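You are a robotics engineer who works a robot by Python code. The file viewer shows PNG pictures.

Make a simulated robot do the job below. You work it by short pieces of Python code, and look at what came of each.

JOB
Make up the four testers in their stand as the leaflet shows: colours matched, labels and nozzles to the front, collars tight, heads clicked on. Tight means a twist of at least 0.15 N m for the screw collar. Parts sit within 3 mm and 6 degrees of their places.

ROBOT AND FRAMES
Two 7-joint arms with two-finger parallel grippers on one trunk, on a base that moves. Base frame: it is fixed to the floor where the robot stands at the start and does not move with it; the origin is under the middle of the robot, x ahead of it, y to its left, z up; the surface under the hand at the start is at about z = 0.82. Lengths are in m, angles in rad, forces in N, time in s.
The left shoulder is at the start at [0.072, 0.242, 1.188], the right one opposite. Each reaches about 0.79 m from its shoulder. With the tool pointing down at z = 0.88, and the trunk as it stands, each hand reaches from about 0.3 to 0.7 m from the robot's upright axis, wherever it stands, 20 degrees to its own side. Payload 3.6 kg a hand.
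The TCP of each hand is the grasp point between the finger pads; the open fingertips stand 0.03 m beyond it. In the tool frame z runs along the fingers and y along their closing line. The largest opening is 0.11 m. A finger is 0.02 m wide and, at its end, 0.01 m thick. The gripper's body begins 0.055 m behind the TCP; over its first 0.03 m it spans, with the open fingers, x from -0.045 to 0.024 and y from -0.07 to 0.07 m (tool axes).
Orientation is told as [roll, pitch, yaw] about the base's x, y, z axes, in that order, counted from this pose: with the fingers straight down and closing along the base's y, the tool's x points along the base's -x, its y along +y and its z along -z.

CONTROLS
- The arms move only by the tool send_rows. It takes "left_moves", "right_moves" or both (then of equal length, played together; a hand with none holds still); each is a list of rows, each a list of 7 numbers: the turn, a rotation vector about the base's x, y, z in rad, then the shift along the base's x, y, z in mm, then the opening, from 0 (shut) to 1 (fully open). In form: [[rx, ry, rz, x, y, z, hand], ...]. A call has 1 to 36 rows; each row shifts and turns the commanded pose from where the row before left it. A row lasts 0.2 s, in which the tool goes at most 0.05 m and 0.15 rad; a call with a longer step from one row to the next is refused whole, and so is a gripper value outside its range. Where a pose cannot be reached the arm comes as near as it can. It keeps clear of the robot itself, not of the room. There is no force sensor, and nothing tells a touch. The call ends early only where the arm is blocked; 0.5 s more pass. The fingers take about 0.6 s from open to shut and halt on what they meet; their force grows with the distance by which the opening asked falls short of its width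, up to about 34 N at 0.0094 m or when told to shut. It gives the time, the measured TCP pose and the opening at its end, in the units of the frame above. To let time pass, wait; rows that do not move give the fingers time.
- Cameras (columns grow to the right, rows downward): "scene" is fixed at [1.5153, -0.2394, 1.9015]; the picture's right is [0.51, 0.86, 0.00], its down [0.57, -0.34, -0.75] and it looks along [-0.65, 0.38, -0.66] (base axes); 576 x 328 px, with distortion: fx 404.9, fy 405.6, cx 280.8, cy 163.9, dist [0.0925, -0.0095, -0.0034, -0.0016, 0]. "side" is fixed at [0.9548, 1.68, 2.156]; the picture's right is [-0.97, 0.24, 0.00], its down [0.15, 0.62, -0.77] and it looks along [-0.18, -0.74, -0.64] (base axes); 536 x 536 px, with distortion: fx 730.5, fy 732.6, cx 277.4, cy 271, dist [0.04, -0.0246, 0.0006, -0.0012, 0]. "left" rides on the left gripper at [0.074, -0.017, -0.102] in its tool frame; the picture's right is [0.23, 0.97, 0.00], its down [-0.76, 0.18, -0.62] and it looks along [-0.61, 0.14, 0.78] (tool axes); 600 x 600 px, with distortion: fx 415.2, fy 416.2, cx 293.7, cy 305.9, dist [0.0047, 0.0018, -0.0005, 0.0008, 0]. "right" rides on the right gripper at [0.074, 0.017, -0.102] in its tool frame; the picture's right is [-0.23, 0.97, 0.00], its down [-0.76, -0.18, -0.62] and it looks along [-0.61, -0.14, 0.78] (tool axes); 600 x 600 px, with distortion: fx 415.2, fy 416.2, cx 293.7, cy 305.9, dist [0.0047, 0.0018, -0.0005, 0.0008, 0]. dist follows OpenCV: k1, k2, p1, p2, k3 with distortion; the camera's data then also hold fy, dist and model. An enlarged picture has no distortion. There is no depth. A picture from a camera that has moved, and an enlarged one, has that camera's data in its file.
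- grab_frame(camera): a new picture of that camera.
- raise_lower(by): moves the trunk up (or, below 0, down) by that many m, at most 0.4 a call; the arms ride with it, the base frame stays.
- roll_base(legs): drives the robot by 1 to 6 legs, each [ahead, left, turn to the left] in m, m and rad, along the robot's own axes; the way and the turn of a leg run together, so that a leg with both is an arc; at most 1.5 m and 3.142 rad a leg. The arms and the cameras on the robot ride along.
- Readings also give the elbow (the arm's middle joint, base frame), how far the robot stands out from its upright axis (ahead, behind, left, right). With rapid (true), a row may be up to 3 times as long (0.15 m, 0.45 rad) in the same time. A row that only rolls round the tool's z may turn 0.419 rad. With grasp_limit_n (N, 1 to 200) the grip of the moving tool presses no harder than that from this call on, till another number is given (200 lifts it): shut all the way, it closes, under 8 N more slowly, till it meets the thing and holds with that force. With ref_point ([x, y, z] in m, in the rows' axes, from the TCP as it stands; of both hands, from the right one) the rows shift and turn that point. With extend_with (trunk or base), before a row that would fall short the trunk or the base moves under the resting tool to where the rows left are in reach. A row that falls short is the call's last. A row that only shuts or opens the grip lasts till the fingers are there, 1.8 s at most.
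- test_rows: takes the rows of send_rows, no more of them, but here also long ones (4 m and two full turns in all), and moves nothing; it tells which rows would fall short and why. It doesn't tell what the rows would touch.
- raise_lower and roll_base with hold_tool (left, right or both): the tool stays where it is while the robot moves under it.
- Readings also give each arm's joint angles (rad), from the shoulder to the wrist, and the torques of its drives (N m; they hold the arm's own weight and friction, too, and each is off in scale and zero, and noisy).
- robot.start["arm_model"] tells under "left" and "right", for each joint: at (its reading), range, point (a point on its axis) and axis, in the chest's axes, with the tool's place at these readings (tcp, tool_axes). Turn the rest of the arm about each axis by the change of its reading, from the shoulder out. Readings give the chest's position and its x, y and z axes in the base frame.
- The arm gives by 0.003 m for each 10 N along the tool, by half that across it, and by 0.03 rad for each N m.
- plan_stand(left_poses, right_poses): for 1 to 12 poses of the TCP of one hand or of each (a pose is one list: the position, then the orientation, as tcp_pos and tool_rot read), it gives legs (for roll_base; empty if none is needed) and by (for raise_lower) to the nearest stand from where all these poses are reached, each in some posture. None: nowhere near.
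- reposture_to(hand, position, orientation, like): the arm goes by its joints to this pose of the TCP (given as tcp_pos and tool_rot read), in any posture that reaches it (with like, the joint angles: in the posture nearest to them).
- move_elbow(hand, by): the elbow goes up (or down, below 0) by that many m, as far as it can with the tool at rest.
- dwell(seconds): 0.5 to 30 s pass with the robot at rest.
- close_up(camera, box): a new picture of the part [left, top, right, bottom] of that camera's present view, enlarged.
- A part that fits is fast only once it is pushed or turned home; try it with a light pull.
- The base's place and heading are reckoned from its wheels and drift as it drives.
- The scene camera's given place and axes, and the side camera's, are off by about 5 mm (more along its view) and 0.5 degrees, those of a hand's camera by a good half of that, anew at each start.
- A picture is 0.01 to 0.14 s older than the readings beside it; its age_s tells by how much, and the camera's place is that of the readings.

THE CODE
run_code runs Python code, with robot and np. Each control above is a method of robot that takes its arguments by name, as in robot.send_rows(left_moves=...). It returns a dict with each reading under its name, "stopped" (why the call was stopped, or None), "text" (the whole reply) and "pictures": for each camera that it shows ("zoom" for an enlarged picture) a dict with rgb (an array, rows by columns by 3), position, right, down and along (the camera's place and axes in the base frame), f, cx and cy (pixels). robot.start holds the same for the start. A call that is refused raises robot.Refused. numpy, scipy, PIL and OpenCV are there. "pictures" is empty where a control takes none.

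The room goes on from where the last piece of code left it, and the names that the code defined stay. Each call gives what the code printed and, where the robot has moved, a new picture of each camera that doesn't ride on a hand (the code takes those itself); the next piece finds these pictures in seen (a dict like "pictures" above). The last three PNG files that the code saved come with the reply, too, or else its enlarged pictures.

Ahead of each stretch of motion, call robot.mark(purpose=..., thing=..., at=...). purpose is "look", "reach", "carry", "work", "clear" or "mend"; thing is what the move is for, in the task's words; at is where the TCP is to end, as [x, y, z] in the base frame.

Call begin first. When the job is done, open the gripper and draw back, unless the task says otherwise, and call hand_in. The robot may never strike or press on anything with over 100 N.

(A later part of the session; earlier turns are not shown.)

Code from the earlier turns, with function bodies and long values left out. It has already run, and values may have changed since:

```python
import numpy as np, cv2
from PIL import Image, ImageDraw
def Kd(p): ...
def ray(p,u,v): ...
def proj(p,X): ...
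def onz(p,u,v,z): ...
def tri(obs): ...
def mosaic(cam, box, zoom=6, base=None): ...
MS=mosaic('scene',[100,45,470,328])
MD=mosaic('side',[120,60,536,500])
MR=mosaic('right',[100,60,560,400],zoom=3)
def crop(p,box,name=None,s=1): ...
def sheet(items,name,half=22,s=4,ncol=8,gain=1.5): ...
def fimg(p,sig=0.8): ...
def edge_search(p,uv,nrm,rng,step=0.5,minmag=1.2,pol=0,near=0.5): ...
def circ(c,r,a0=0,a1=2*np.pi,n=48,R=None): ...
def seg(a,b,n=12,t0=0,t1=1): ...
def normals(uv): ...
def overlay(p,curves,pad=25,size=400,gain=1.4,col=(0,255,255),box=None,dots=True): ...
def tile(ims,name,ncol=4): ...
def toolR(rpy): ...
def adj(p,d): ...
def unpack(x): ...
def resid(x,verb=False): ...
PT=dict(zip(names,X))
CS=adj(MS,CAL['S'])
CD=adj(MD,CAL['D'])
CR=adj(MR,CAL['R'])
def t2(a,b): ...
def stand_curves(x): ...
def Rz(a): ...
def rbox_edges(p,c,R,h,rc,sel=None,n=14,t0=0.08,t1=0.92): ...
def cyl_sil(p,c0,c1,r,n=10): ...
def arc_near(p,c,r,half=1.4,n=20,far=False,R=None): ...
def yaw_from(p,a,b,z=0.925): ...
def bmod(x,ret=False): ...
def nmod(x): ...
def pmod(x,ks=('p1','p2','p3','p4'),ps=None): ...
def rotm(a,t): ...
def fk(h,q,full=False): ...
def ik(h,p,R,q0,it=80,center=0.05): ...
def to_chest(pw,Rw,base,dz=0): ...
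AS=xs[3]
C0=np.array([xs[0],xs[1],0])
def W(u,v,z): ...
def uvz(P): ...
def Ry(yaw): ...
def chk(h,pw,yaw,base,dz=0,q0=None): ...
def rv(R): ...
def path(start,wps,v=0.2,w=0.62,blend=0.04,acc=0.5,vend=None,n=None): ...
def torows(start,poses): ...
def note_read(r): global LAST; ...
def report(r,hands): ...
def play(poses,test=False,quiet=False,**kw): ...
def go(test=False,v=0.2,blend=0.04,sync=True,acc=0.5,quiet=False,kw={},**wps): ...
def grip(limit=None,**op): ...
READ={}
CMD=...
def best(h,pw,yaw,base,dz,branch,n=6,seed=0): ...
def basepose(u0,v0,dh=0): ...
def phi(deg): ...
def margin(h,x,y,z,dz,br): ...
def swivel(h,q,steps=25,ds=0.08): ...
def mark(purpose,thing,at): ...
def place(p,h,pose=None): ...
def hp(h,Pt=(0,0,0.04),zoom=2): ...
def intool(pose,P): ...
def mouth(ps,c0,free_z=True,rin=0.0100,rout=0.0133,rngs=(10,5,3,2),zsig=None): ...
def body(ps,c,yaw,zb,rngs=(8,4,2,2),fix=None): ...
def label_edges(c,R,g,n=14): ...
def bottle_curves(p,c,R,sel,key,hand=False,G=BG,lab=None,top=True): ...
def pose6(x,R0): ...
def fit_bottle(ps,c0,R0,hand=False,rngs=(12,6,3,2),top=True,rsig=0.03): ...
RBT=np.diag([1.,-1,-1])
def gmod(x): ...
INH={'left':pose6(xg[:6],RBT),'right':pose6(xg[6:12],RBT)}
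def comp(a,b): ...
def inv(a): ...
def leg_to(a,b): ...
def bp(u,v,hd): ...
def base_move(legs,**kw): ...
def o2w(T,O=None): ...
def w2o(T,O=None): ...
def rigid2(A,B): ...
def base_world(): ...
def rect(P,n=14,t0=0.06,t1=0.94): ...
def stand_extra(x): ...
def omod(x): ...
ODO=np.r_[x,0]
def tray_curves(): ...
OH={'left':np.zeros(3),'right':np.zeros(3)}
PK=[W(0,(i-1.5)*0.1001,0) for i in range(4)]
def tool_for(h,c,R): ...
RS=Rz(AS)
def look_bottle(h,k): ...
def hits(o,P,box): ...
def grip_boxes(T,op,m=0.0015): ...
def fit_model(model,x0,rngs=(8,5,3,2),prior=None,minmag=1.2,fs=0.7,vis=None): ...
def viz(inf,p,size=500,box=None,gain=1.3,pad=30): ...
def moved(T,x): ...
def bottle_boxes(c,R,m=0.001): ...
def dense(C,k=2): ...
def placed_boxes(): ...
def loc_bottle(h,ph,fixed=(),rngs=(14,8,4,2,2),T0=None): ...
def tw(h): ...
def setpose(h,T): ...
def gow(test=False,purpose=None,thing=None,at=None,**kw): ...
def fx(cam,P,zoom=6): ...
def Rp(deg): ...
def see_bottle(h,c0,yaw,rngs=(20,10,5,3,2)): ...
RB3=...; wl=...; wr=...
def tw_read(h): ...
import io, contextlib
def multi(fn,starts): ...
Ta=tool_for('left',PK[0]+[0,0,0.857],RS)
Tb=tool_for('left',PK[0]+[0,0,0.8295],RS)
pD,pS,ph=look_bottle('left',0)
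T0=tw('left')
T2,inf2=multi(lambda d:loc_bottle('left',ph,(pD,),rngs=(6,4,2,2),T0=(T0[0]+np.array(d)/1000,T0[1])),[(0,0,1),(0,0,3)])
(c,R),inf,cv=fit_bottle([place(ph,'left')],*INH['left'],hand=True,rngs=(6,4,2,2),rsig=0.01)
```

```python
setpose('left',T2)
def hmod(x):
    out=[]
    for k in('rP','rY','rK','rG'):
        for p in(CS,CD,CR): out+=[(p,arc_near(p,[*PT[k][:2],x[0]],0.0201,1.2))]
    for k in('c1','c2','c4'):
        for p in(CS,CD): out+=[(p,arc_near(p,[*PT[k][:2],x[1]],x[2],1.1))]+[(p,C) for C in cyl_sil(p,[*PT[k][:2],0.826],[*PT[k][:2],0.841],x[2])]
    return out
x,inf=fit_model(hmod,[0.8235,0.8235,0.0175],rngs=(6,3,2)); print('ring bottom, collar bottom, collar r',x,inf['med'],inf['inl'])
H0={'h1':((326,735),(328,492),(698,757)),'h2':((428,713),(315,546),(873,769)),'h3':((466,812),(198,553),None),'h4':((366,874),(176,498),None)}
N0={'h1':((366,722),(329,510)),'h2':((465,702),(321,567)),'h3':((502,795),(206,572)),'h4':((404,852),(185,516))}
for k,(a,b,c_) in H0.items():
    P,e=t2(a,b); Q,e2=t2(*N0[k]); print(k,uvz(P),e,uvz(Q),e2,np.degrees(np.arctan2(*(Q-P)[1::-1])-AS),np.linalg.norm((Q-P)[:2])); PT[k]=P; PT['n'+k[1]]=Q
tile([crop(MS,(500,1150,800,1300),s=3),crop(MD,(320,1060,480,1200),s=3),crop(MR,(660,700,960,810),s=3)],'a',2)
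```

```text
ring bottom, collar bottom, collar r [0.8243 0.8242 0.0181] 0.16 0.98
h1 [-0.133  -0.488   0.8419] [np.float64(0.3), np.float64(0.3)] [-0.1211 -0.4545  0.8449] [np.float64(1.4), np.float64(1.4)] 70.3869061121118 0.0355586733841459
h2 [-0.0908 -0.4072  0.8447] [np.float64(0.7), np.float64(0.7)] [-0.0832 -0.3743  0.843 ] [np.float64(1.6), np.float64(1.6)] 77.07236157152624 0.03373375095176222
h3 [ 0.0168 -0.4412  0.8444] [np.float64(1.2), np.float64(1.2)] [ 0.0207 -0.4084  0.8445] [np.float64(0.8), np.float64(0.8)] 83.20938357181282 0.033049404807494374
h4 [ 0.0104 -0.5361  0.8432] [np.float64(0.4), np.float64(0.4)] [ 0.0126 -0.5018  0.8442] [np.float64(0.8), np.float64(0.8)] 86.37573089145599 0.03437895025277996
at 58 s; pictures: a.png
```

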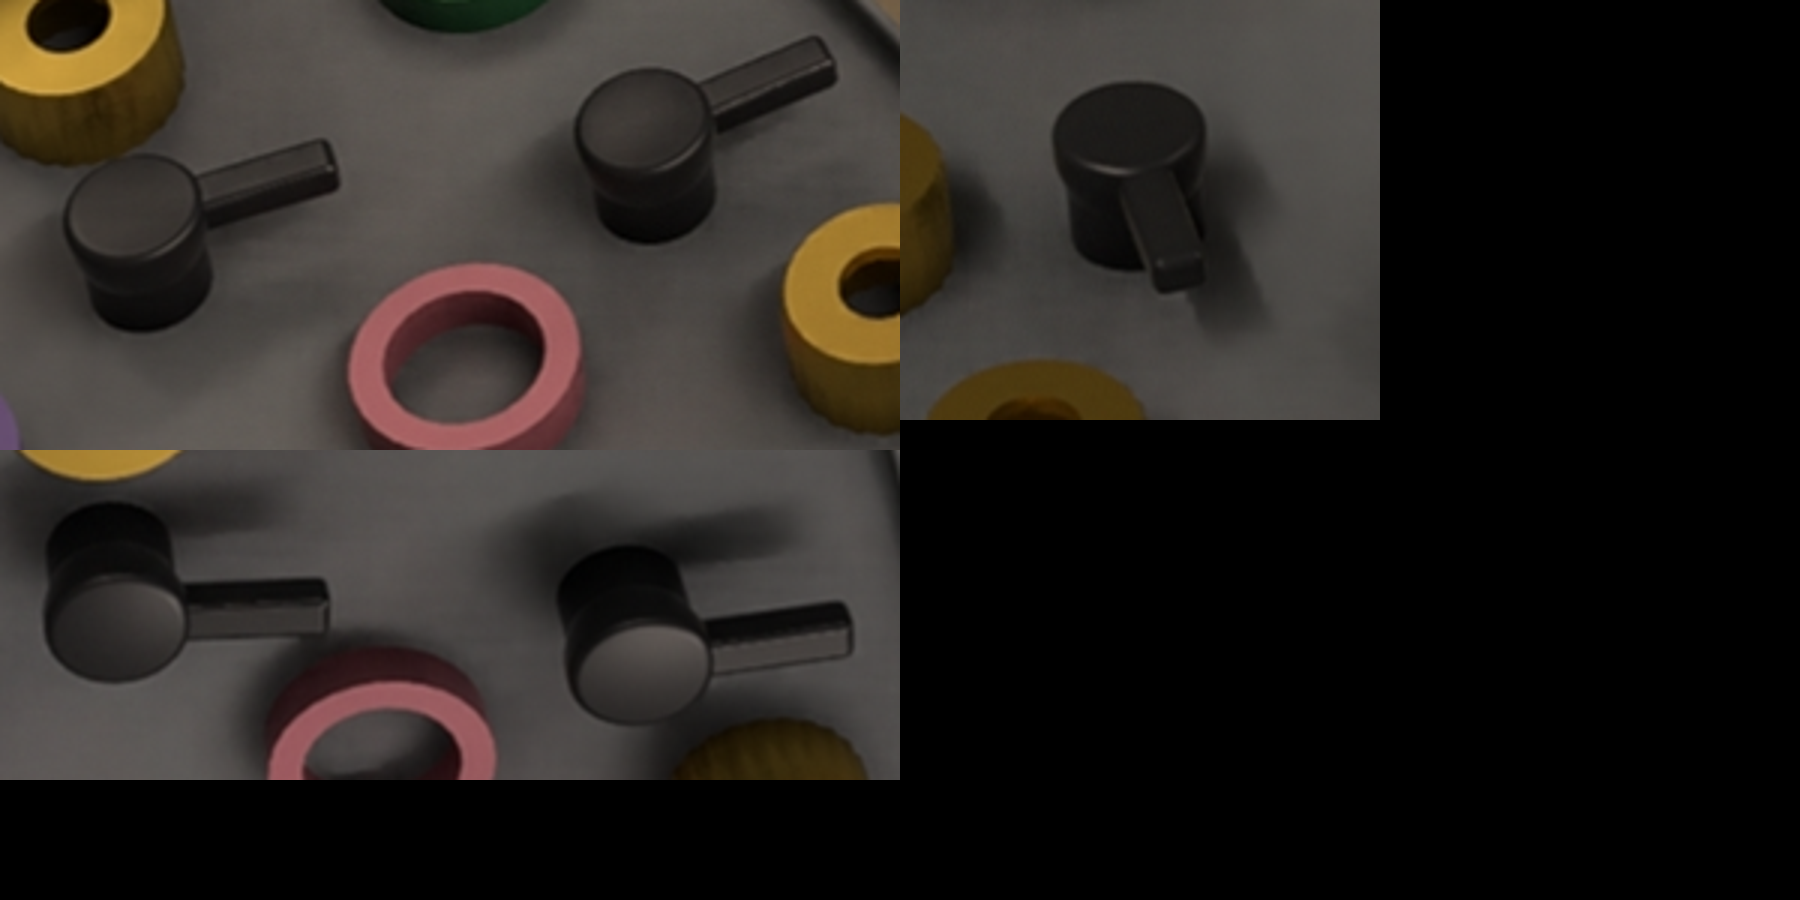

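```python
TRAY=np.array([uvz(onz(CS,a/.6,b/.6,0.83))[:2] for a,b in((186,762),(409,627),(606,827),(368,1003))]); print(TRAY)
ON={k for k in PT if k[0] in 'rch' and len(k)==2}
def obstacles(skip):
    O=[]
    for k in ON:
        if k==skip: continue
        c=uvz(PT[k])[:2]; O.append((c,{'r':0.0201,'c':0.0181,'h':0.0122}[k[0]]))
        if k[0]=='h':
            n=uvz(PT['n'+k[1]])[:2]; O+=[(c+(n-c)*t,0.0048) for t in np.linspace(0.3,1,8)]
    for i in range(4): O+=[(TRAY[i]+(TRAY[(i+1)%4]-TRAY[i])*t,0.003) for t in np.linspace(0,1,80)]
    return O
def clearance(k,ph,op):
    c=uvz(PT[k])[:2]; a=np.radians(ph); ex=np.array([np.cos(a),np.sin(a)]); ey=np.array([-ex[1],ex[0]]); m=1
    for o,r_ in obstacles(k):
        d=o-c; x,y=abs(d@ex),abs(d@ey); m=min(m,np.hypot(max(x-0.01,0),max(abs(y-(op/2+0.0055))-0.0055,0))-r_)
    return m
for k in('rG','rK','rY','rP'): print(k,[(p_,round(clearance(k,p_,0.052)*1000)) for p_ in range(-90,90,10)])
```

```text
[[-0.1973 -0.5933]
 [-0.2    -0.3578]
 [ 0.0959 -0.3558]
 [ 0.0976 -0.5917]]
rG [(-90, -1), (-80, -1), (-70, -2), (-60, -1), (-50, 2), (-40, 5), (-30, 4), (-20, 3), (-10, 3), (0, 4), (10, 3), (20, 3), (30, 4), (40, 5), (50, 2), (60, 0), (70, -1), (80, -2)]
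rK [(-90, 3), (-80, 2), (-70, 3), (-60, 7), (-50, 11), (-40, 15), (-30, 15), (-20, 9), (-10, 4), (0, 1), (10, 2), (20, 2), (30, 1), (40, 2), (50, 7), (60, 6), (70, 2), (80, 3)]
rY [(-90, 6), (-80, 6), (-70, 8), (-60, 13), (-50, 18), (-40, 21), (-30, 23), (-20, 22), (-10, 22), (0, 21), (10, 21), (20, 22), (30, 22), (40, 16), (50, 11), (60, 7), (70, 6), (80, 7)]
rP [(-90, 19), (-80, 20), (-70, 19), (-60, 19), (-50, 17), (-40, 13), (-30, 11), (-20, 9), (-10, 6), (0, 5), (10, 6), (20, 5), (30, 5), (40, 8), (50, 13), (60, 19), (70, 21), (80, 19)]
at 58 s; pictures: none, as the robot has not moved
```

```python
def grid(a,b,c,n,m): return np.array([np.array(a)+s*(np.array(b)-a)+t*(np.array(c)-a) for s in np.linspace(0,1,n) for t in np.linspace(0,1,m)])
LEAF=grid(np.array([0.5166,0.0929,1.0855]),[0.3824,0.489,1.0855],[0.656,0.140,0.822],43,30)
BOARD=grid(W(-0.067,-0.203,0.918),W(-0.067,0.203,0.918),W(-0.074,-0.203,0.918),60,2)
RACK=grid(W(-0.262,0.232,0.954),W(-0.262,0.488,0.954),W(-0.218,0.232,0.954),40,6)
TOP=[0.966]*4; RACKED=[1,2,3,4]
def env(skip=()):
    E={'leaf':LEAF,'board':BOARD,'rack':RACK}
    for i in range(4):
        if i in skip: continue
        E['b%d'%i]=np.vstack([grid(PK[i]+W(-0.026,-0.026,0.939)-C0,PK[i]+W(0.026,-0.026,0.939)-C0,PK[i]+W(-0.026,0.026,0.939)-C0,7,7)]+[circ(PK[i]+[0,0,z],0.018 if z<0.975 else 0.012,n=12) for z in np.arange(TOP[i],0.95,-0.008)])
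    for j in RACKED:
        if 'p%d'%j not in skip: E['p%d'%j]=np.vstack([circ([*PT['p%d'%j][:2],z],0.007,n=8) for z in(0.96,0.97,0.98,0.991)])
    return E
def boxdist(P,b):
    c,R,h=b; d=np.abs((P-c)@R)-h; return np.linalg.norm(np.maximum(d,0),axis=1).min()
def check(h,wps,held=None,skip=(),op=None,**kw):
    T0=tw(h); poses=path((T0[0],T0[1],CMD[h][2]),wps,n=60,**kw); E=env(skip); m={k:(9,0) for k in E}
    for i,(p,R,o) in enumerate(poses):
        B=grip_boxes((p,R),max(o*0.11,op or 0),0)+[(p+R@[0.065,0,-0.11],R,[0.035,0.04,0.025]),(p+R@[0,0,-0.19],R,[0.05,0.05,0.05])]
        if held: B.append((p+R@held[0],R,held[1]))
        for k,P in E.items():
            d=min(boxdist(P,b) for b in B)
            if d<m[k][0]: m[k]=(d,i)
    print('clear mm',h,{k:(round(v[0]*1000),v[1]) for k,v in m.items() if v[0]<0.05})
    return min(v[0] for v in m.values())
def tray_lm(skip=()):
    out=[]
    for k in ON:
        if k in skip: continue
        if k[0]=='r': out+=[circ(PT[k],0.0141),circ(PT[k],0.0201)]
        if k[0]=='c': out+=[circ(PT[k],0.0075,n=32),circ(PT[k],0.01705)]
    return out
PLACED=[0,1,2,3]
PHR=dict(rG=-40,rK=-35,rY=-30,rP=-60)
def above(k,z): return np.array([*PT[k][:2],z])
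T=tw('left'); k='rG'
wl=[(T[0]+[0,0,0.085],T[1],0.66),(W(-0.02,-0.33,1.0),Rp(-55),0.52),(above(k,0.93),Rp(PHR[k]),0.475),(above(k,0.885),Rp(PHR[k]),0.475,0.12)]
mark('clear','pine bottle',w2o((T[0]+[0,0,0.085],np.eye(3)))[0])
r=grip(left=0.66)
check('left',wl,skip=(0,),blend=0.03)
r=gow(purpose='reach',thing='green ring',at=above(k,0.855),blend=0.03,left=wl)
ph=hp('left',(0,0,0.05),1.6)
q=place(ph,'left',tw('left')); tile([overlay(q,tray_lm(),size=600,box=(0,0,600,600))],'a')
```

```text
left read [0.7158 0.2925 0.9321] -cmd mm [1.9 3.1 1.5] rot [-0.001 -0.007  0.003] open 0.0724 q [ 1.47  0.93 -1.56  2.28  1.94 -1.86  0.64] tq [9.66, -0.07, 4.81, 0.68, 0.02, -0.27, 0.05]
t 58.1 stopped None
clear mm left {'board': (19, 0), 'b1': (42, 0)}
TEST 15 rows: every row is in reach
left read [0.6198 0.0091 0.884 ] -cmd mm [2.2 3.6 2.5] rot [ 0.001 -0.004  0.002] open 0.0527 q [ 1.41  1.3  -1.56  1.56  1.94 -1.55  0.28] tq [8.51, 2.15, 5.7, -0.02, -0.09, -0.16, -0.05]
t 61.5 stopped None
at 61 s; pictures: scene, side, a.png
```

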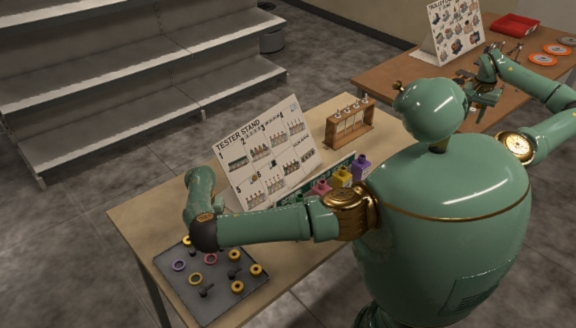

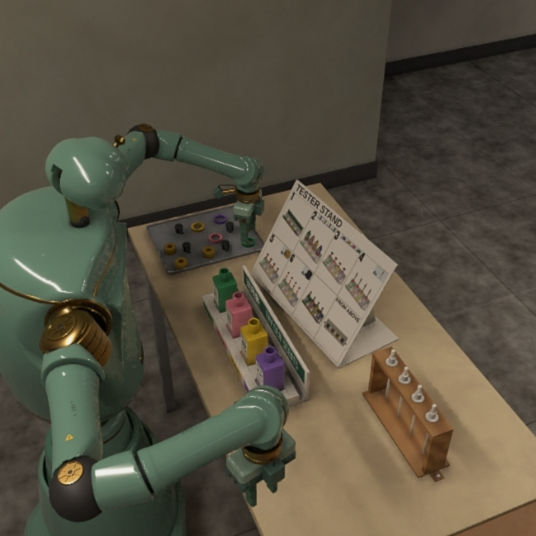

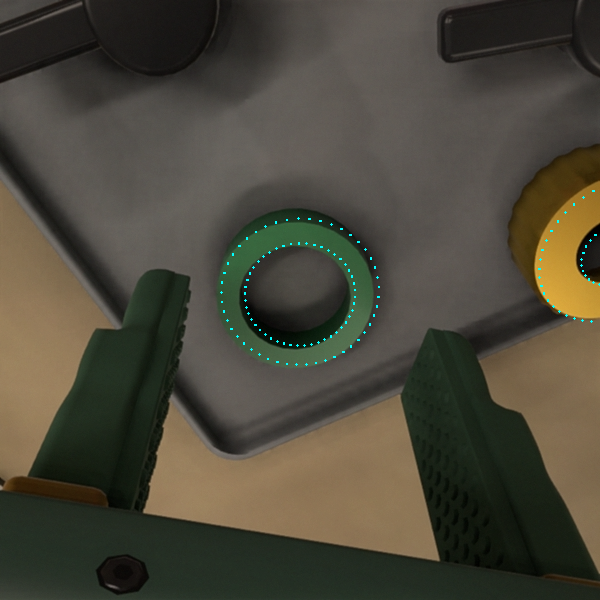

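```python
def see_circles(h,ph,c0,radii,rngs=(14,8,4,2,2),zsig=0.003,extra=None):
    T=tw(h); q=place(ph,h,T); gb=grip_boxes(T,LAST[h+'_opening'])
    mod=lambda x:[(q,circ(x,r_,n=64),gb) for r_ in radii]+([(q,C,gb) for C in extra(q,x)] if extra else [])
    x,inf=fit_model(mod,c0,rngs=rngs,prior=lambda x:[(x[2]-c0[2])/zsig])
    print('seen-expected mm',np.round((x-c0)*1000,2),inf['n'],inf['med'],inf['inl']); return x,inf
x,inf=see_circles('left',ph,PT[k],(0.0141,0.02012))
T=tw('left'); setpose('left',(T[0]-(x-PT[k]),T[1]))
def see_bottles(idx=(0,1,2,3),scene=True):
    out={}; ims=[]
    for i in idx:
        c0=PK[i]+[0,0,0.966]; p=fx('side',c0-[0,0,0.02]); xx,inf,mod=mouth([p],c0,False,rngs=(6,3,2)); s=''
        if scene:
            p2=fx('scene',c0); x2,inf2,mod2=mouth([p,p2],xx,True,rngs=(4,2,2),zsig=0.003); s=(np.round(uvz(x2)*1000,2),inf2['inl']); ims.append(overlay(p2,[C for q,C in mod2(x2) if q is p2],size=250))
        print(i,np.round(uvz(xx)*1000,2),inf['inl'],s); out[i]=xx; ims.append(overlay(p,[C for _,C in mod(xx)],size=250))
    return out,ims
NECK,ims=see_bottles(); tile(ims,'a',8)
```

```text
seen-expected mm [-0.03  1.53  0.55] 128 0.28 1.0
0 [   0.6 -149.3  966. ] 1.0 (array([   0.26, -150.38,  965.05]), 0.98)
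1 [  0.4  -49.03 966.  ] 0.98 (array([  0.06, -49.99, 965.09]), 0.98)
2 [ -0.29  51.35 966.  ] 0.98 (array([ -0.6 ,  50.52, 965.14]), 0.98)
3 [ -0.29 150.32 966.  ] 1.0 (array([ -0.62, 149.53, 965.11]), 0.99)
at 61 s; pictures: a.png
```

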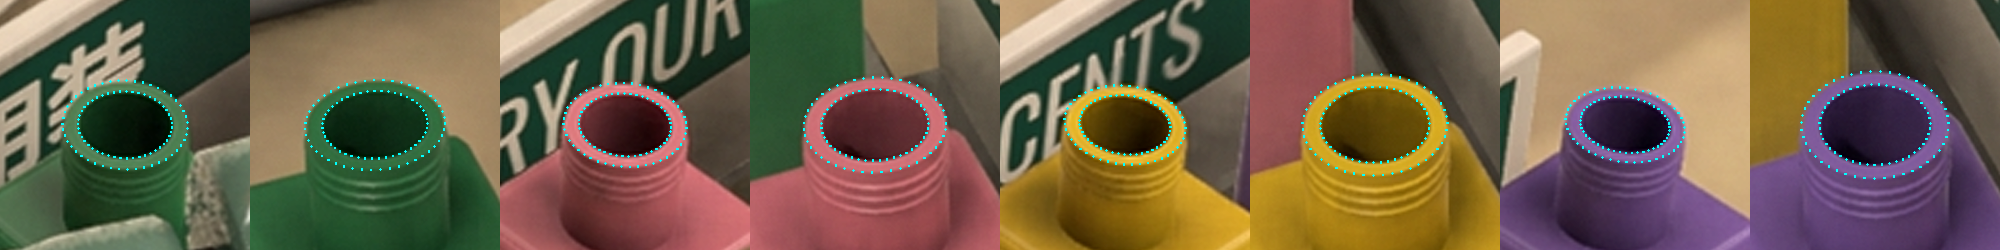

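```python
ZF=0.8301; ZM=0.9651
NECK=[W(a/1000,b/1000,ZM) for a,b in((0.26,-150.38),(0.06,-49.99),(-0.6,50.52),(-0.62,149.53))]; TOP=[ZM]*4
def ring_in_hand(h='left',c0=(0,0,0.0215)):
    ph=hp(h,(0,0,0.03),2.2); q=place(ph,h); gb=grip_boxes((np.zeros(3),np.eye(3)),LAST[h+'_opening'],0.001)
    def mod(x):
        c,R=pose6([*x,0],RBT); return [(q,circ(c,r_,n=64,R=R),gb) for r_ in(0.0141,0.02012)]+[(q,arc_near(q,c-R@[0,0,0.0098],0.02012,0.8,R=R),gb)]
    x,inf=fit_model(mod,[*c0,0,0],rngs=(20,10,5,3,2),prior=lambda x:x[3:]/0.02); print('ring in hand',np.round(x[:3]*1000,2),np.round(np.degrees(x[3:]),2),inf['n'],inf['med'],inf['inl'])
    return pose6([*x,0],RBT),inf,ph
r=gow(test=None,v=0.06,blend=0.005,left=[(above(k,0.876),Rp(PHR[k]),0.475),(above(k,0.8552),Rp(PHR[k]),0.475)])
r=grip(limit=14,left=0)
RI,inf,ph=ring_in_hand()
tile([viz(inf,ph,500,(0,0,600,600))],'a')
```

```text
left read [0.6191 0.0092 0.8553] -cmd mm [1.7 2.2 3.1] rot [ 0.002 -0.002  0.002] open 0.053 q [ 1.38  1.26 -1.62  1.51  1.9  -1.44  0.24] tq [7.19, 2.23, 4.55, 0.02, -0.09, -0.24, -0.05]
t 62.3 stopped None
left read [0.6194 0.0088 0.8554] -cmd mm [2.  1.8 3.2] rot [ 0.005 -0.002  0.003] open 0.0392 q [ 1.38  1.26 -1.62  1.51  1.9  -1.44  0.23] tq [8.05, 2.11, 4.78, 0.09, -0.01, -0.06, -0.02]
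t 63.6 stopped None
ring in hand [ 0.48  0.07 20.38] [-0.23 -0.1 ] 131 0.42 0.85
at 64 s; pictures: scene, side, a.png
```

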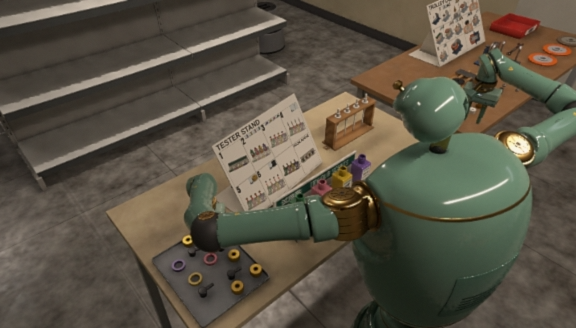

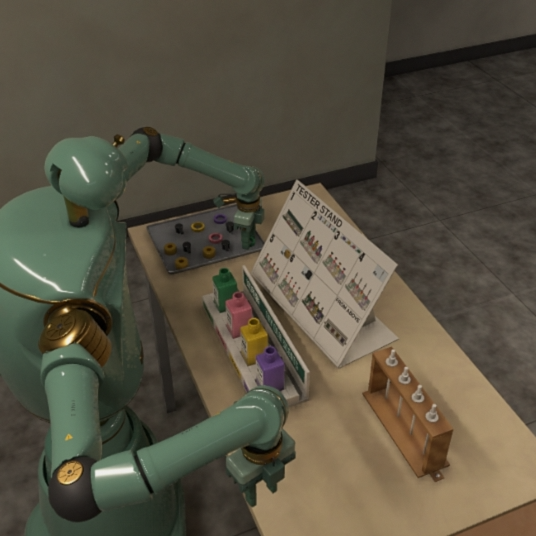

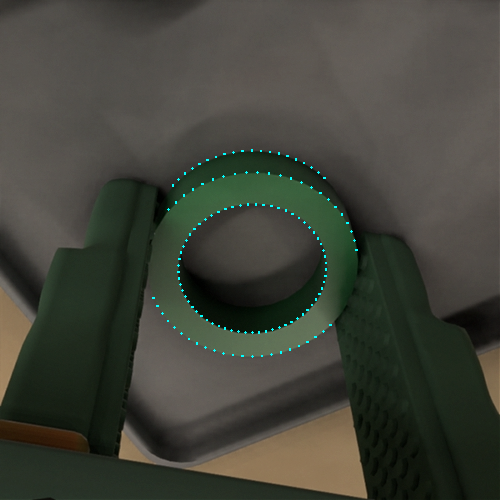

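```python
ON.discard(k)
def tool_at(inh_c,P,R): return np.array(P)-R@inh_c
def carry_ring(k,i,ph_,name):
    T=tw('left'); R=Rp(ph_); hv=tool_at(RI[0],NECK[i]+[0,0,0.0138],R)
    wl=[(T[0]+[0,0,0.05],T[1],0,0.12),(W(-0.02,-0.30,1.02),R,0),(hv+[0,0,0.024],R,0),(hv,R,0,0.06)]
    check('left',wl,held=(np.array([0,0,0.025]),[0.02,0.02,0.005]),op=0.04,blend=0.03)
    return gow(purpose='carry',thing=name,at=hv-[0,0,0.03],blend=0.03,left=wl)
def neck_curves(p,i,sel,top=True):
    c=NECK[i]-[0,0,0.135]; return bottle_curves(p,c,RS,sel,('b',i,p['rgb'].shape,id(p['rgb'])),top=False)+([circ(NECK[i],0.0100,n=64),circ(NECK[i],0.0133,n=64)] if top else [])+[arc_near(p,NECK[i]-[0,0,0.0271],0.0131,1.3,n=30)]
def ring_vis(c,R,p,C):
    """points of C not hidden by a ring whose top centre is c"""
    o=R.T@(p['position']-c); P=(C-c)@R; ok=np.ones(len(C),bool)
    for z in np.linspace(0,-0.0098,6):
        t=(z-o[2])/(P[:,2]-o[2]); X=o[:2]+t[:,None]*(P[:,:2]-o[:2]); rr=np.linalg.norm(X,axis=1); ok&=~((t<0.998)&(rr>0.0136)&(rr<0.0207))
    return ok
def loc_ring(i,ph,fixed=(),d=(0,0,0),rngs=(12,8,4,2,2),h='left'):
    T0=tw(h); T0=(T0[0]+np.array(d)/1000,T0[1]); sel={}; op=LAST[h+'_opening']; fimg(ph); st_={}
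    def mod(x):
        T=moved(T0,x); q=place(ph,h,T); c,R=comp(T,RI); gb=grip_boxes(T,op); st_['c']=(c,R)
        out=[(q,C,gb+([(NECK[i]-[0,0,0.0135],RS,[0.0095,0.0095,0.0132])])) for C in neck_curves(q,i,sel)]
        for p in fixed: out+=[(p,C,gb) for C in(circ(c,0.0141,n=64,R=R),circ(c,0.02012,n=64,R=R),arc_near(p,c-R@[0,0,0.0098],0.02012,1.3,n=30,R=R))]
        return out
    vis=lambda p,C,uv: ring_vis(*st_['c'],p,C) if p['rgb'] is ph['rgb'] else np.ones(len(C),bool)
    x,inf=fit_model(mod,np.zeros(6),rngs=rngs,prior=lambda x:x/np.array([.01,.01,.003,.004,.004,.01]),vis=vis)
    T=moved(T0,x); c,R=comp(T,RI); e=c-NECK[i]; print('deg',np.round(np.degrees(x[3:]),2),'| ring-neck uvz',np.round(RS.T@e*1000,2),'tilt',np.round(np.degrees(RS.T@np.cross([0,0,1],R[:,2]))[:2],2),inf['n'],inf['med'],inf['inl'])
    return T,inf
r=carry_ring(k,0,PHR[k],'green ring')
RI,inf,_=ring_in_hand(c0=RI[0])
ph=hp('left',(0,0,0.05),1.6); pD=fx('side',NECK[0]); pS=fx('scene',NECK[0])
T1,inf1=loc_ring(0,ph); T2,inf2=multi(lambda d:loc_ring(0,ph,(pD,),d),[(0,0,0),(2,0,0),(0,2,0),(-2,-2,0)])
tile([viz(inf2,ph,600,(0,0,600,600)),viz(inf2,pD,500,pad=80),Image.fromarray(pS['rgb'])],'a',3)
```

```text
clear mm left {'b0': (4, 59)}
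TEST 15 rows: every row is in reach
left read [0.7157 0.2908 0.9983] -cmd mm [2.4 1.4 2. ] rot [ 0.005 -0.002  0.003] open 0.0391 q [ 1.68  0.95 -1.56  2.31  2.18 -1.92  1.53] tq [9.43, -0.17, 5.07, -0.14, -0.04, -0.14, -0.02]
t 67.0 stopped None
ring in hand [ 0.53  0.01 20.15] [-0.35  0.08] 131 0.44 0.85
deg [-0.38 -0.34 -0.1 ] | ring-neck uvz [-0.06 -1.23 11.75] tilt [-0.75 -0.11] 188 0.44 0.86
217 deg [-0.36 -0.16 -0.05] | ring-neck uvz [ 0.24 -1.32 12.11] tilt [-0.7   0.06] 255 0.49 0.85
217 deg [-0.36 -0.16 -0.05] | ring-neck uvz [ 0.24 -1.32 12.11] tilt [-0.7   0.06] 255 0.49 0.85
149 deg [-0.27  0.18 -0.77] | ring-neck uvz [ 1.16  0.87 13.9 ] tilt [-0.55  0.38] 213 0.5 0.7
167 deg [-0.34 -0.6  -0.29] | ring-neck uvz [ 0.26 -1.35 12.15] tilt [-0.76 -0.37] 211 0.49 0.79
at 67 s; pictures: scene, side, a.png
```

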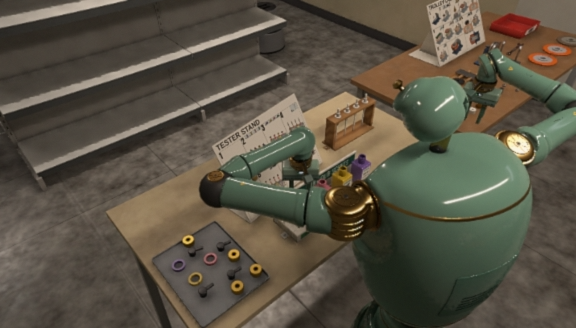

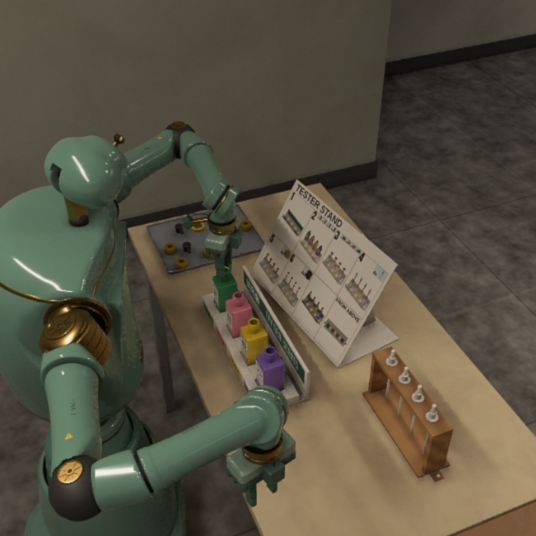

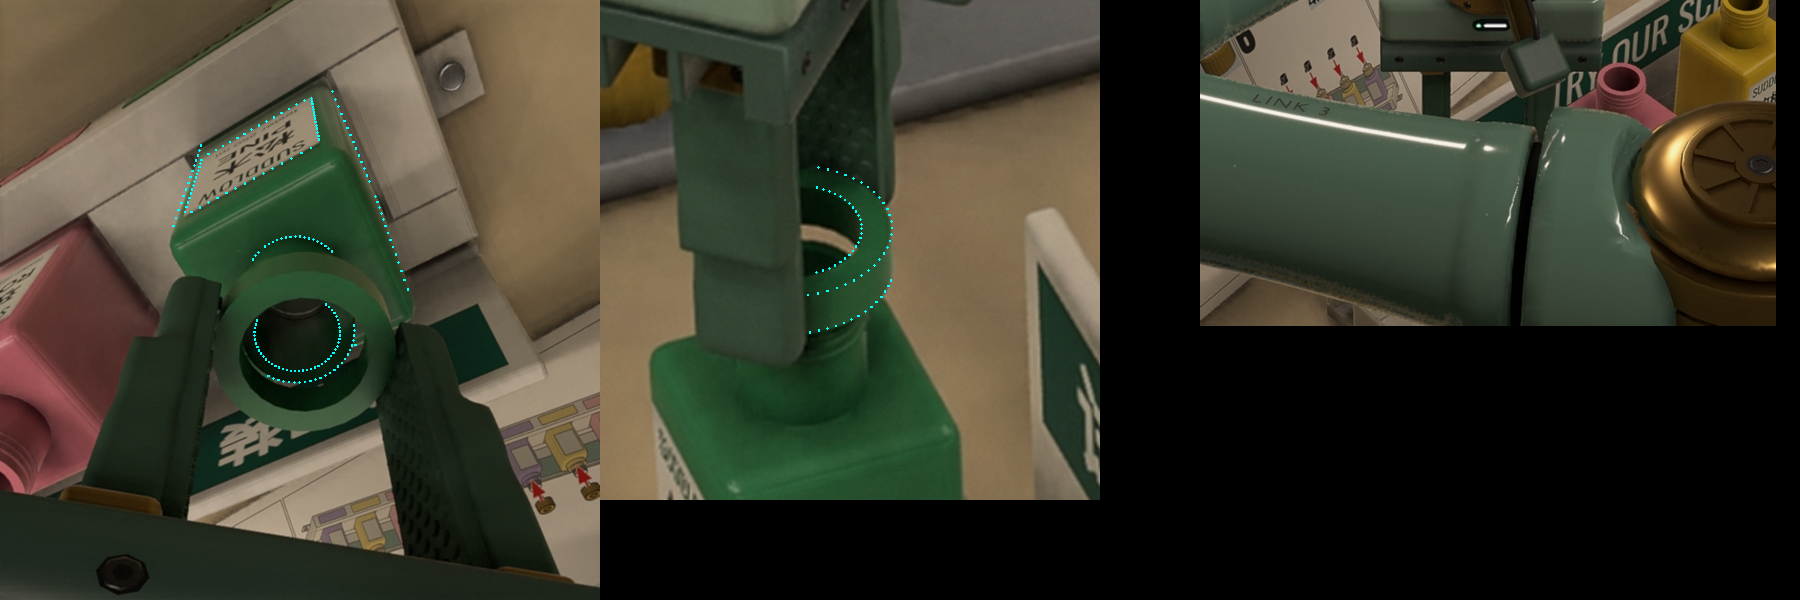

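```python
setpose('left',T2)
def ring_to(i,dz,R): return tool_at(RI[0],NECK[i]+[0,0,dz],R)
R=Rp(PHR[k])
r=gow(test=None,v=0.015,blend=0.001,left=[(ring_to(0,0.0120,R),R,0,0.006),(ring_to(0,0.0060,R),R,0)])
RI,inf,_=ring_in_hand(c0=RI[0])
ph=hp('left',(0,0,0.05),1.6); pD=fx('side',NECK[0])
T2,inf2=multi(lambda d:loc_ring(0,ph,(pD,),d,rngs=(8,4,2,2)),[(0,0,0),(0,0,2)])
tile([viz(inf2,ph,450,(0,0,600,600)),viz(inf2,pD,450,pad=80)],'a',3)
```

```text
left read [0.7135 0.292  0.9926] -cmd mm [0.7 1.5 2.4] rot [-0.001 -0.005  0.002] open 0.0391 q [ 1.67  0.94 -1.56  2.3   2.16 -1.91  1.53] tq [9.32, -0.86, 5.07, -0.13, -0.07, -0.18, -0.01]
t 68.1 stopped None
ring in hand [ 0.54  0.02 20.14] [-0.3  0.1] 132 0.45 0.84
225 deg [-0.3  -0.1  -0.13] | ring-neck uvz [-1.29  0.45  7.16] tilt [-0.6   0.07] 262 0.33 0.86
225 deg [-0.3  -0.1  -0.13] | ring-neck uvz [-1.29  0.45  7.17] tilt [-0.6   0.07] 262 0.33 0.86
at 68 s; pictures: scene, side, a.png
```

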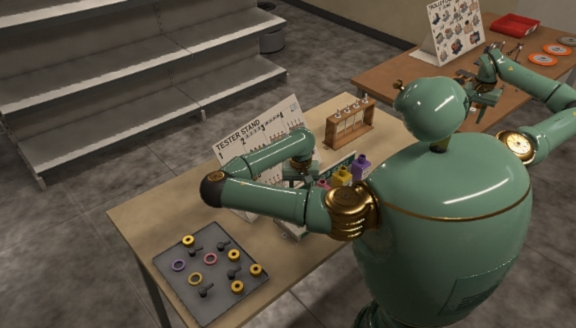

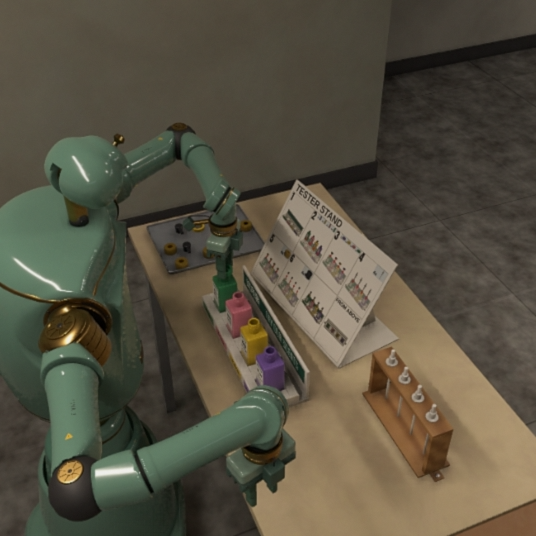

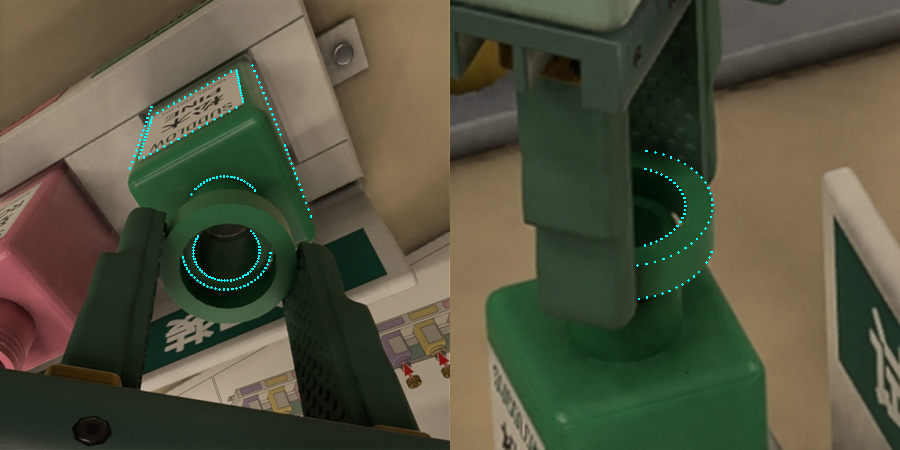

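```python
T=tw('left'); setpose('left',(T[0]+(T2[0]-T[0])*[0.6,0.6,1],T2[1]))
r=gow(test=None,v=0.03,blend=0.001,left=[(ring_to(0,0.003,R),R,0),(ring_to(0,-0.0168,R),R,0)])
RI,inf,_=ring_in_hand(c0=RI[0])
ph=hp('left',(0,0,0.05),1.6); pD=fx('side',NECK[0])
T2,inf2=multi(lambda d:loc_ring(0,ph,(pD,),d,rngs=(8,4,2,2)),[(0,0,0),(0,0,2)])
tile([viz(inf2,ph,450,(0,0,600,600)),viz(inf2,pD,450,pad=80)],'a',3)
```

```text
left read [0.7141 0.2925 0.9686] -cmd mm [0.4 2.2 2.3] rot [-0.002 -0.001  0.   ] open 0.0391 q [ 1.6   0.94 -1.57  2.3   2.06 -1.87  1.51] tq [8.85, -0.13, 4.14, -0.18, -0.11, -0.45, 0.06]
t 70.1 stopped None
ring in hand [ 1.44 -0.13 17.72] [-0.99  0.33] 104 0.74 0.59
188 deg [ 0.01 -0.09 -0.56] | ring-neck uvz [ -0.16   0.78 -15.63] tilt [-0.97  0.31] 273 0.5 0.69
216 deg [ 0.02  0.08 -0.43] | ring-neck uvz [  0.14   0.63 -15.03] tilt [-0.93  0.46] 277 0.39 0.78
at 70 s; pictures: scene, side, a.png
```

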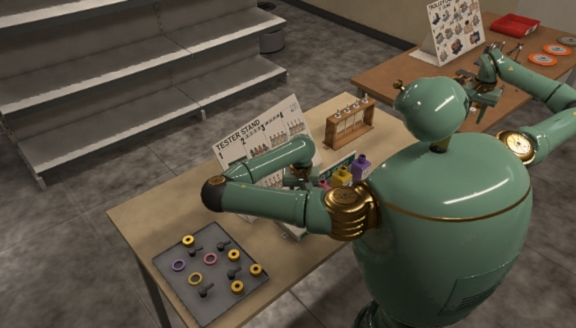

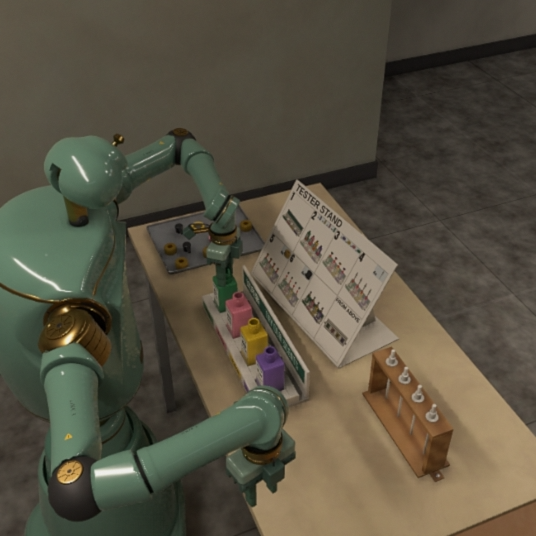

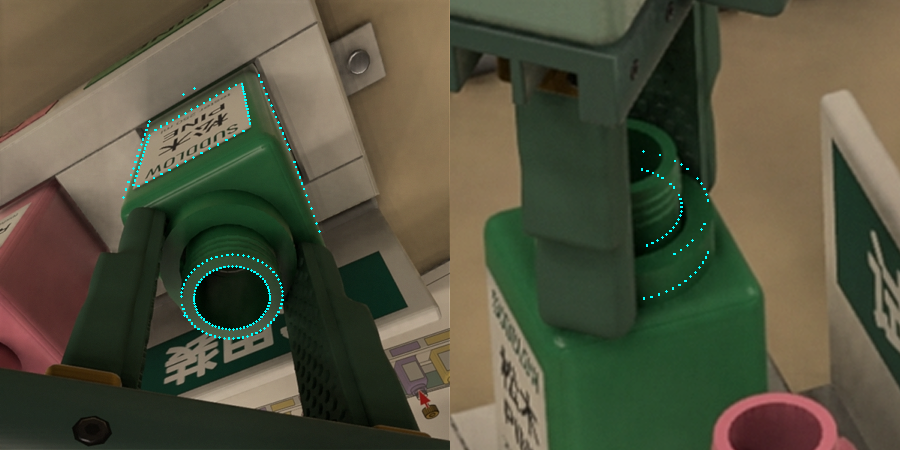

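```python
def leave_to_tray(i,name_prev,k,name,ph_,op_rel=0.47,op=0.475,zh=0.885,zg=0.8555,rise=1.016):
    T=tw('left'); up=np.array([*T[0][:2],rise])
    mark('clear',name_prev,w2o((up,np.eye(3)))[0]); grip(left=op_rel)
    wl=[(up,T[1],op_rel,0.15),(W(-0.02,-0.27,rise-0.003),Rp(ph_),op),(above(k,zh+0.04),Rp(ph_),op),(above(k,zh),Rp(ph_),op,0.1)]
    if i==0: wl[1]=(W(-0.02,-0.25,rise-0.003),Rp(ph_),op)
    check('left',wl,skip=(i,),blend=[0.015,0.04,0.03])
    return gow(purpose='reach',thing=name,at=above(k,zg),blend=[0.015,0.04,0.03],left=wl)
k='rK'
r=leave_to_tray(0,'green ring',k,'pink ring',PHR[k])
ph=hp('left',(0,0,0.05),1.6)
x,inf=see_circles('left',ph,PT[k],(0.0141,0.02012))
pD=fx('side',NECK[0]-[0,0,0.02])
tile([viz(inf,ph,450,(0,0,600,600)),Image.fromarray(pD['rgb']).resize((450,450))],'a')
```

```text
left read [0.7137 0.2924 0.9685] -cmd mm [0.  2.1 2.2] rot [-0.004  0.001  0.001] open 0.0511 q [ 1.6   0.94 -1.57  2.3   2.06 -1.87  1.51] tq [7.72, 0.23, 4.18, 0.27, 0.05, -0.19, -0.07]
t 70.7 stopped None
clear mm left {'board': (42, 0), 'b1': (39, 0)}
TEST 14 rows: every row is in reach
left read [ 0.7141 -0.0222  0.8819] -cmd mm [ 1.8  3.1 -0.9] rot [ 0.001 -0.001  0.004] open 0.0521 q [ 1.36  1.59 -1.62  1.82  1.88 -1.4   0.29] tq [5.5, 2.99, 5.43, 0.11, -0.05, -0.2, 0.04]
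t 74.1 stopped None
seen-expected mm [-0.42 -3.    2.76] 128 0.27 1.0
at 74 s; pictures: scene, side, a.png
```

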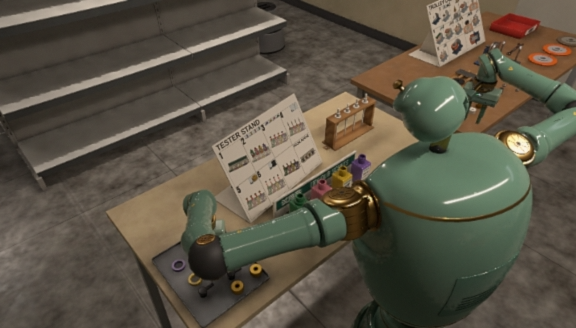

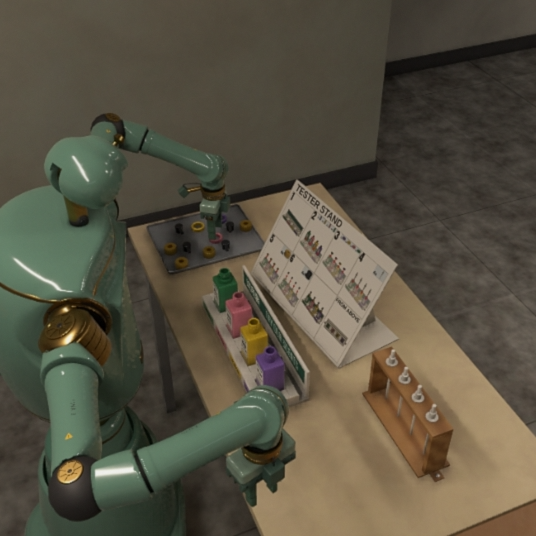

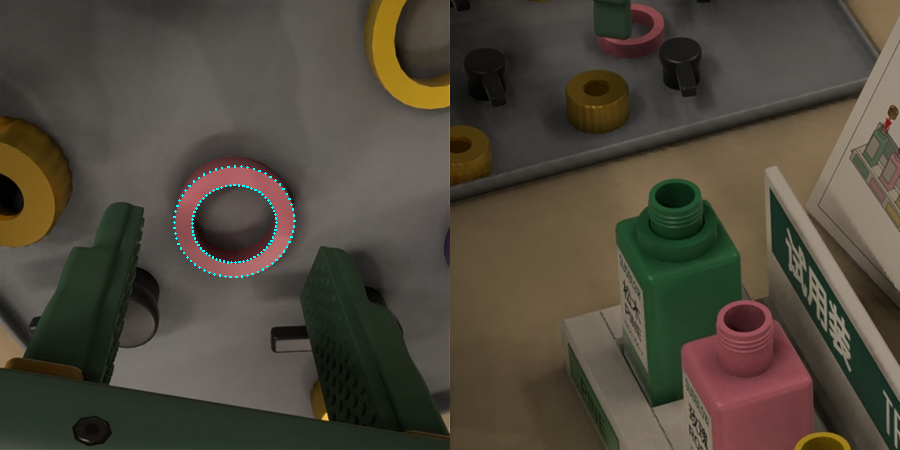

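```python
TYP={'left':np.array([1.3,2.0,2.6])/1000,'right':np.array([-0.8,0.6,1.2])/1000}
BIAS=[]
def settle(h,T,g=(0.6,0.6,0.8)):
    e=READ[h][0]-CMD[h][0]; BIAS.append((h,np.round(uvz(T[0]),3),np.round((T[0]-o2w(READ[h])[0])*1000,1)))
    setpose(h,(T[0]+Rz(ODO[2])@((TYP[h]-e)*g),T[1])); print('true-read',BIAS[-1][2],'OH',np.round(OH[h]*1000,1))
def pick_ring(k,x):
    global RI
    T=tw('left'); settle('left',(T[0]-(x-PT[k]),T[1]))
    gow(test=None,v=0.05,blend=0.005,left=[(above(k,0.876),Rp(PHR[k]),0.475),(above(k,0.8555),Rp(PHR[k]),0.475)])
    r=grip(left=0); RI,inf,ph=ring_in_hand(); ON.discard(k)
    return 0.037<r['left_opening']<0.041 and inf['inl']>0.6 and abs(RI[0][0])<0.004 and RI[0][2]<0.0245
def measure_ring(i,upd=True,starts=((0,0,0),(2,0,0),(0,2,0),(-2,-2,0))):
    global RI
    if upd: RI,inf,_=ring_in_hand(c0=RI[0])
    ph=hp('left',(0,0,0.05),1.6); pD=fx('side',NECK[i])
    T2,inf2=multi(lambda d:loc_ring(i,ph,(pD,),d),starts)
    tile([viz(inf2,ph,450,(0,0,600,600)),viz(inf2,pD,450,pad=80)],'a',3); return T2
if pick_ring(k,x):
    r=carry_ring(k,1,PHR[k],'pink ring'); T2=measure_ring(1)
```

```text
true-read [0.5 2.  0.3] OH [2.2 4.3 2.2]
left read [ 0.7137 -0.0255  0.8552] -cmd mm [1.3 2.2 1.9] rot [ 0.001 -0.001  0.002] open 0.0521 q [ 1.31  1.56 -1.65  1.77  1.83 -1.3   0.25] tq [5.68, 3.45, 5.27, 0.05, -0.04, -0.17, 0.01]
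t 75.3 stopped None
left read [ 0.714  -0.0251  0.8553] -cmd mm [1.6 2.6 2. ] rot [ 0.001 -0.002  0.004] open 0.0391 q [ 1.31  1.56 -1.65  1.77  1.83 -1.3   0.25] tq [5.44, 2.83, 5.19, 0.01, -0.09, -0.23, 0.04]
t 76.4 stopped None
ring in hand [-0.53  0.03 20.61] [-0.44  0.15] 131 0.44 0.91
clear mm left {'b0': (26, 36), 'b1': (4, 59)}
TEST 17 rows: every row is in reach
left read [0.6901 0.3868 0.9971] -cmd mm [-0.7  1.8 -0.2] rot [-0.001 -0.003  0.002] open 0.0391 q [ 1.71  0.6  -1.58  2.1   2.17 -1.89  1.75] tq [11.24, -0.6, 5.67, 0.0, -0.04, -0.11, 0.02]
t 80.2 stopped None
ring in hand [-0.56 -0.01 20.48] [-0.41  0.21] 132 0.46 0.9
215 deg [ 0.28  0.05 -1.34] | ring-neck uvz [-2.83 -1.08 11.23] tilt [-0.18  0.07] 247 0.35 0.87
117 deg [-0.42  1.42 -0.4 ] | ring-neck uvz [ 3.49 -0.39 12.22] tilt [-0.63  1.54] 191 0.74 0.61
215 deg [ 0.28  0.05 -1.34] | ring-neck uvz [-2.83 -1.08 11.23] tilt [-0.18  0.07] 247 0.35 0.87
223 deg [ 0.21  0.02 -1.26] | ring-neck uvz [-2.83 -1.09 11.25] tilt [-0.25  0.06] 248 0.29 0.9
at 80 s; pictures: scene, side, a.png
```

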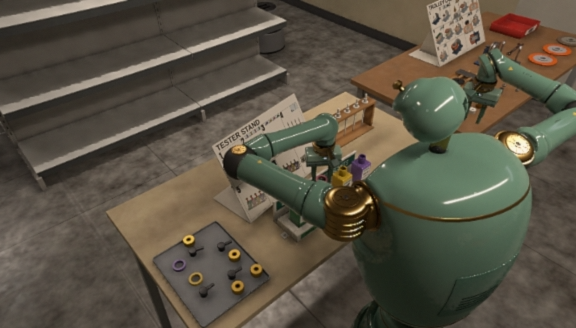

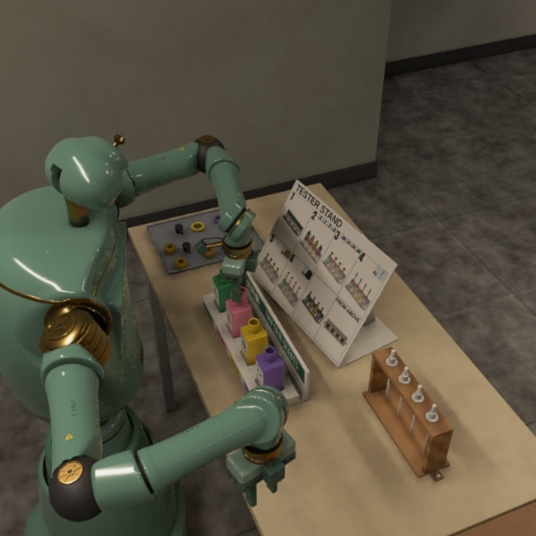

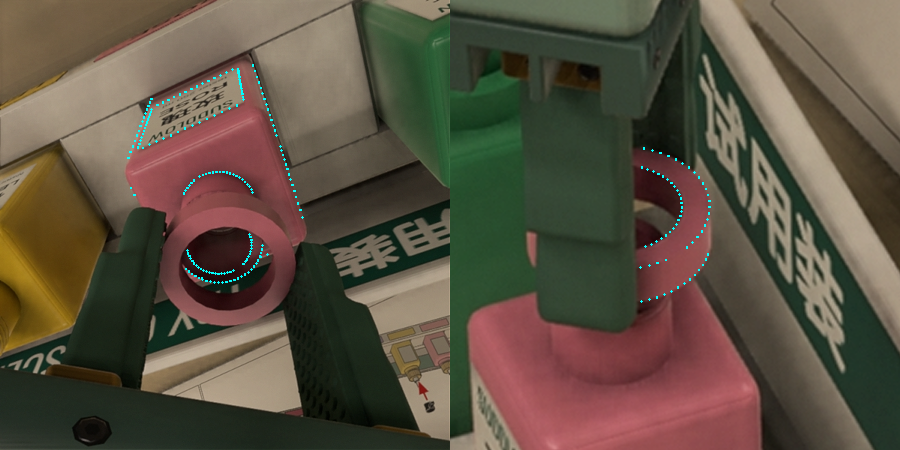

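```python
def fixpose(h,T): 
    BIAS.append((h,np.round(uvz(T[0]),3),np.round((T[0]-o2w(READ[h])[0])*1000,1))); print('true-read',BIAS[-1][2]); setpose(h,(T[0],tw(h)[1]))
fixpose('left',T2); R=Rp(PHR[k])
r=gow(test=None,v=0.015,left=[(ring_to(1,0.0110,R),R,0)])
T2=measure_ring(1,False,((0,0,0),(1,1,0)))
```

```text
true-read [ 0.2  0.8 -0.3]
left read [0.6926 0.3888 0.9973] -cmd mm [-0.7  1.9  0.3] rot [-0.001 -0.003  0.002] open 0.0391 q [ 1.71  0.6  -1.58  2.11  2.17 -1.89  1.76] tq [11.63, -0.79, 5.55, -0.42, 0.04, -0.17, -0.06]
t 80.9 stopped None
230 deg [ 0.28  0.02 -1.31] | ring-neck uvz [ 0.19 -0.28 11.17] tilt [-0.18  0.04] 261 0.43 0.88
230 deg [ 0.28  0.02 -1.31] | ring-neck uvz [ 0.19 -0.28 11.17] tilt [-0.18  0.04] 261 0.43 0.88
at 81 s; pictures: scene, side, a.png
```

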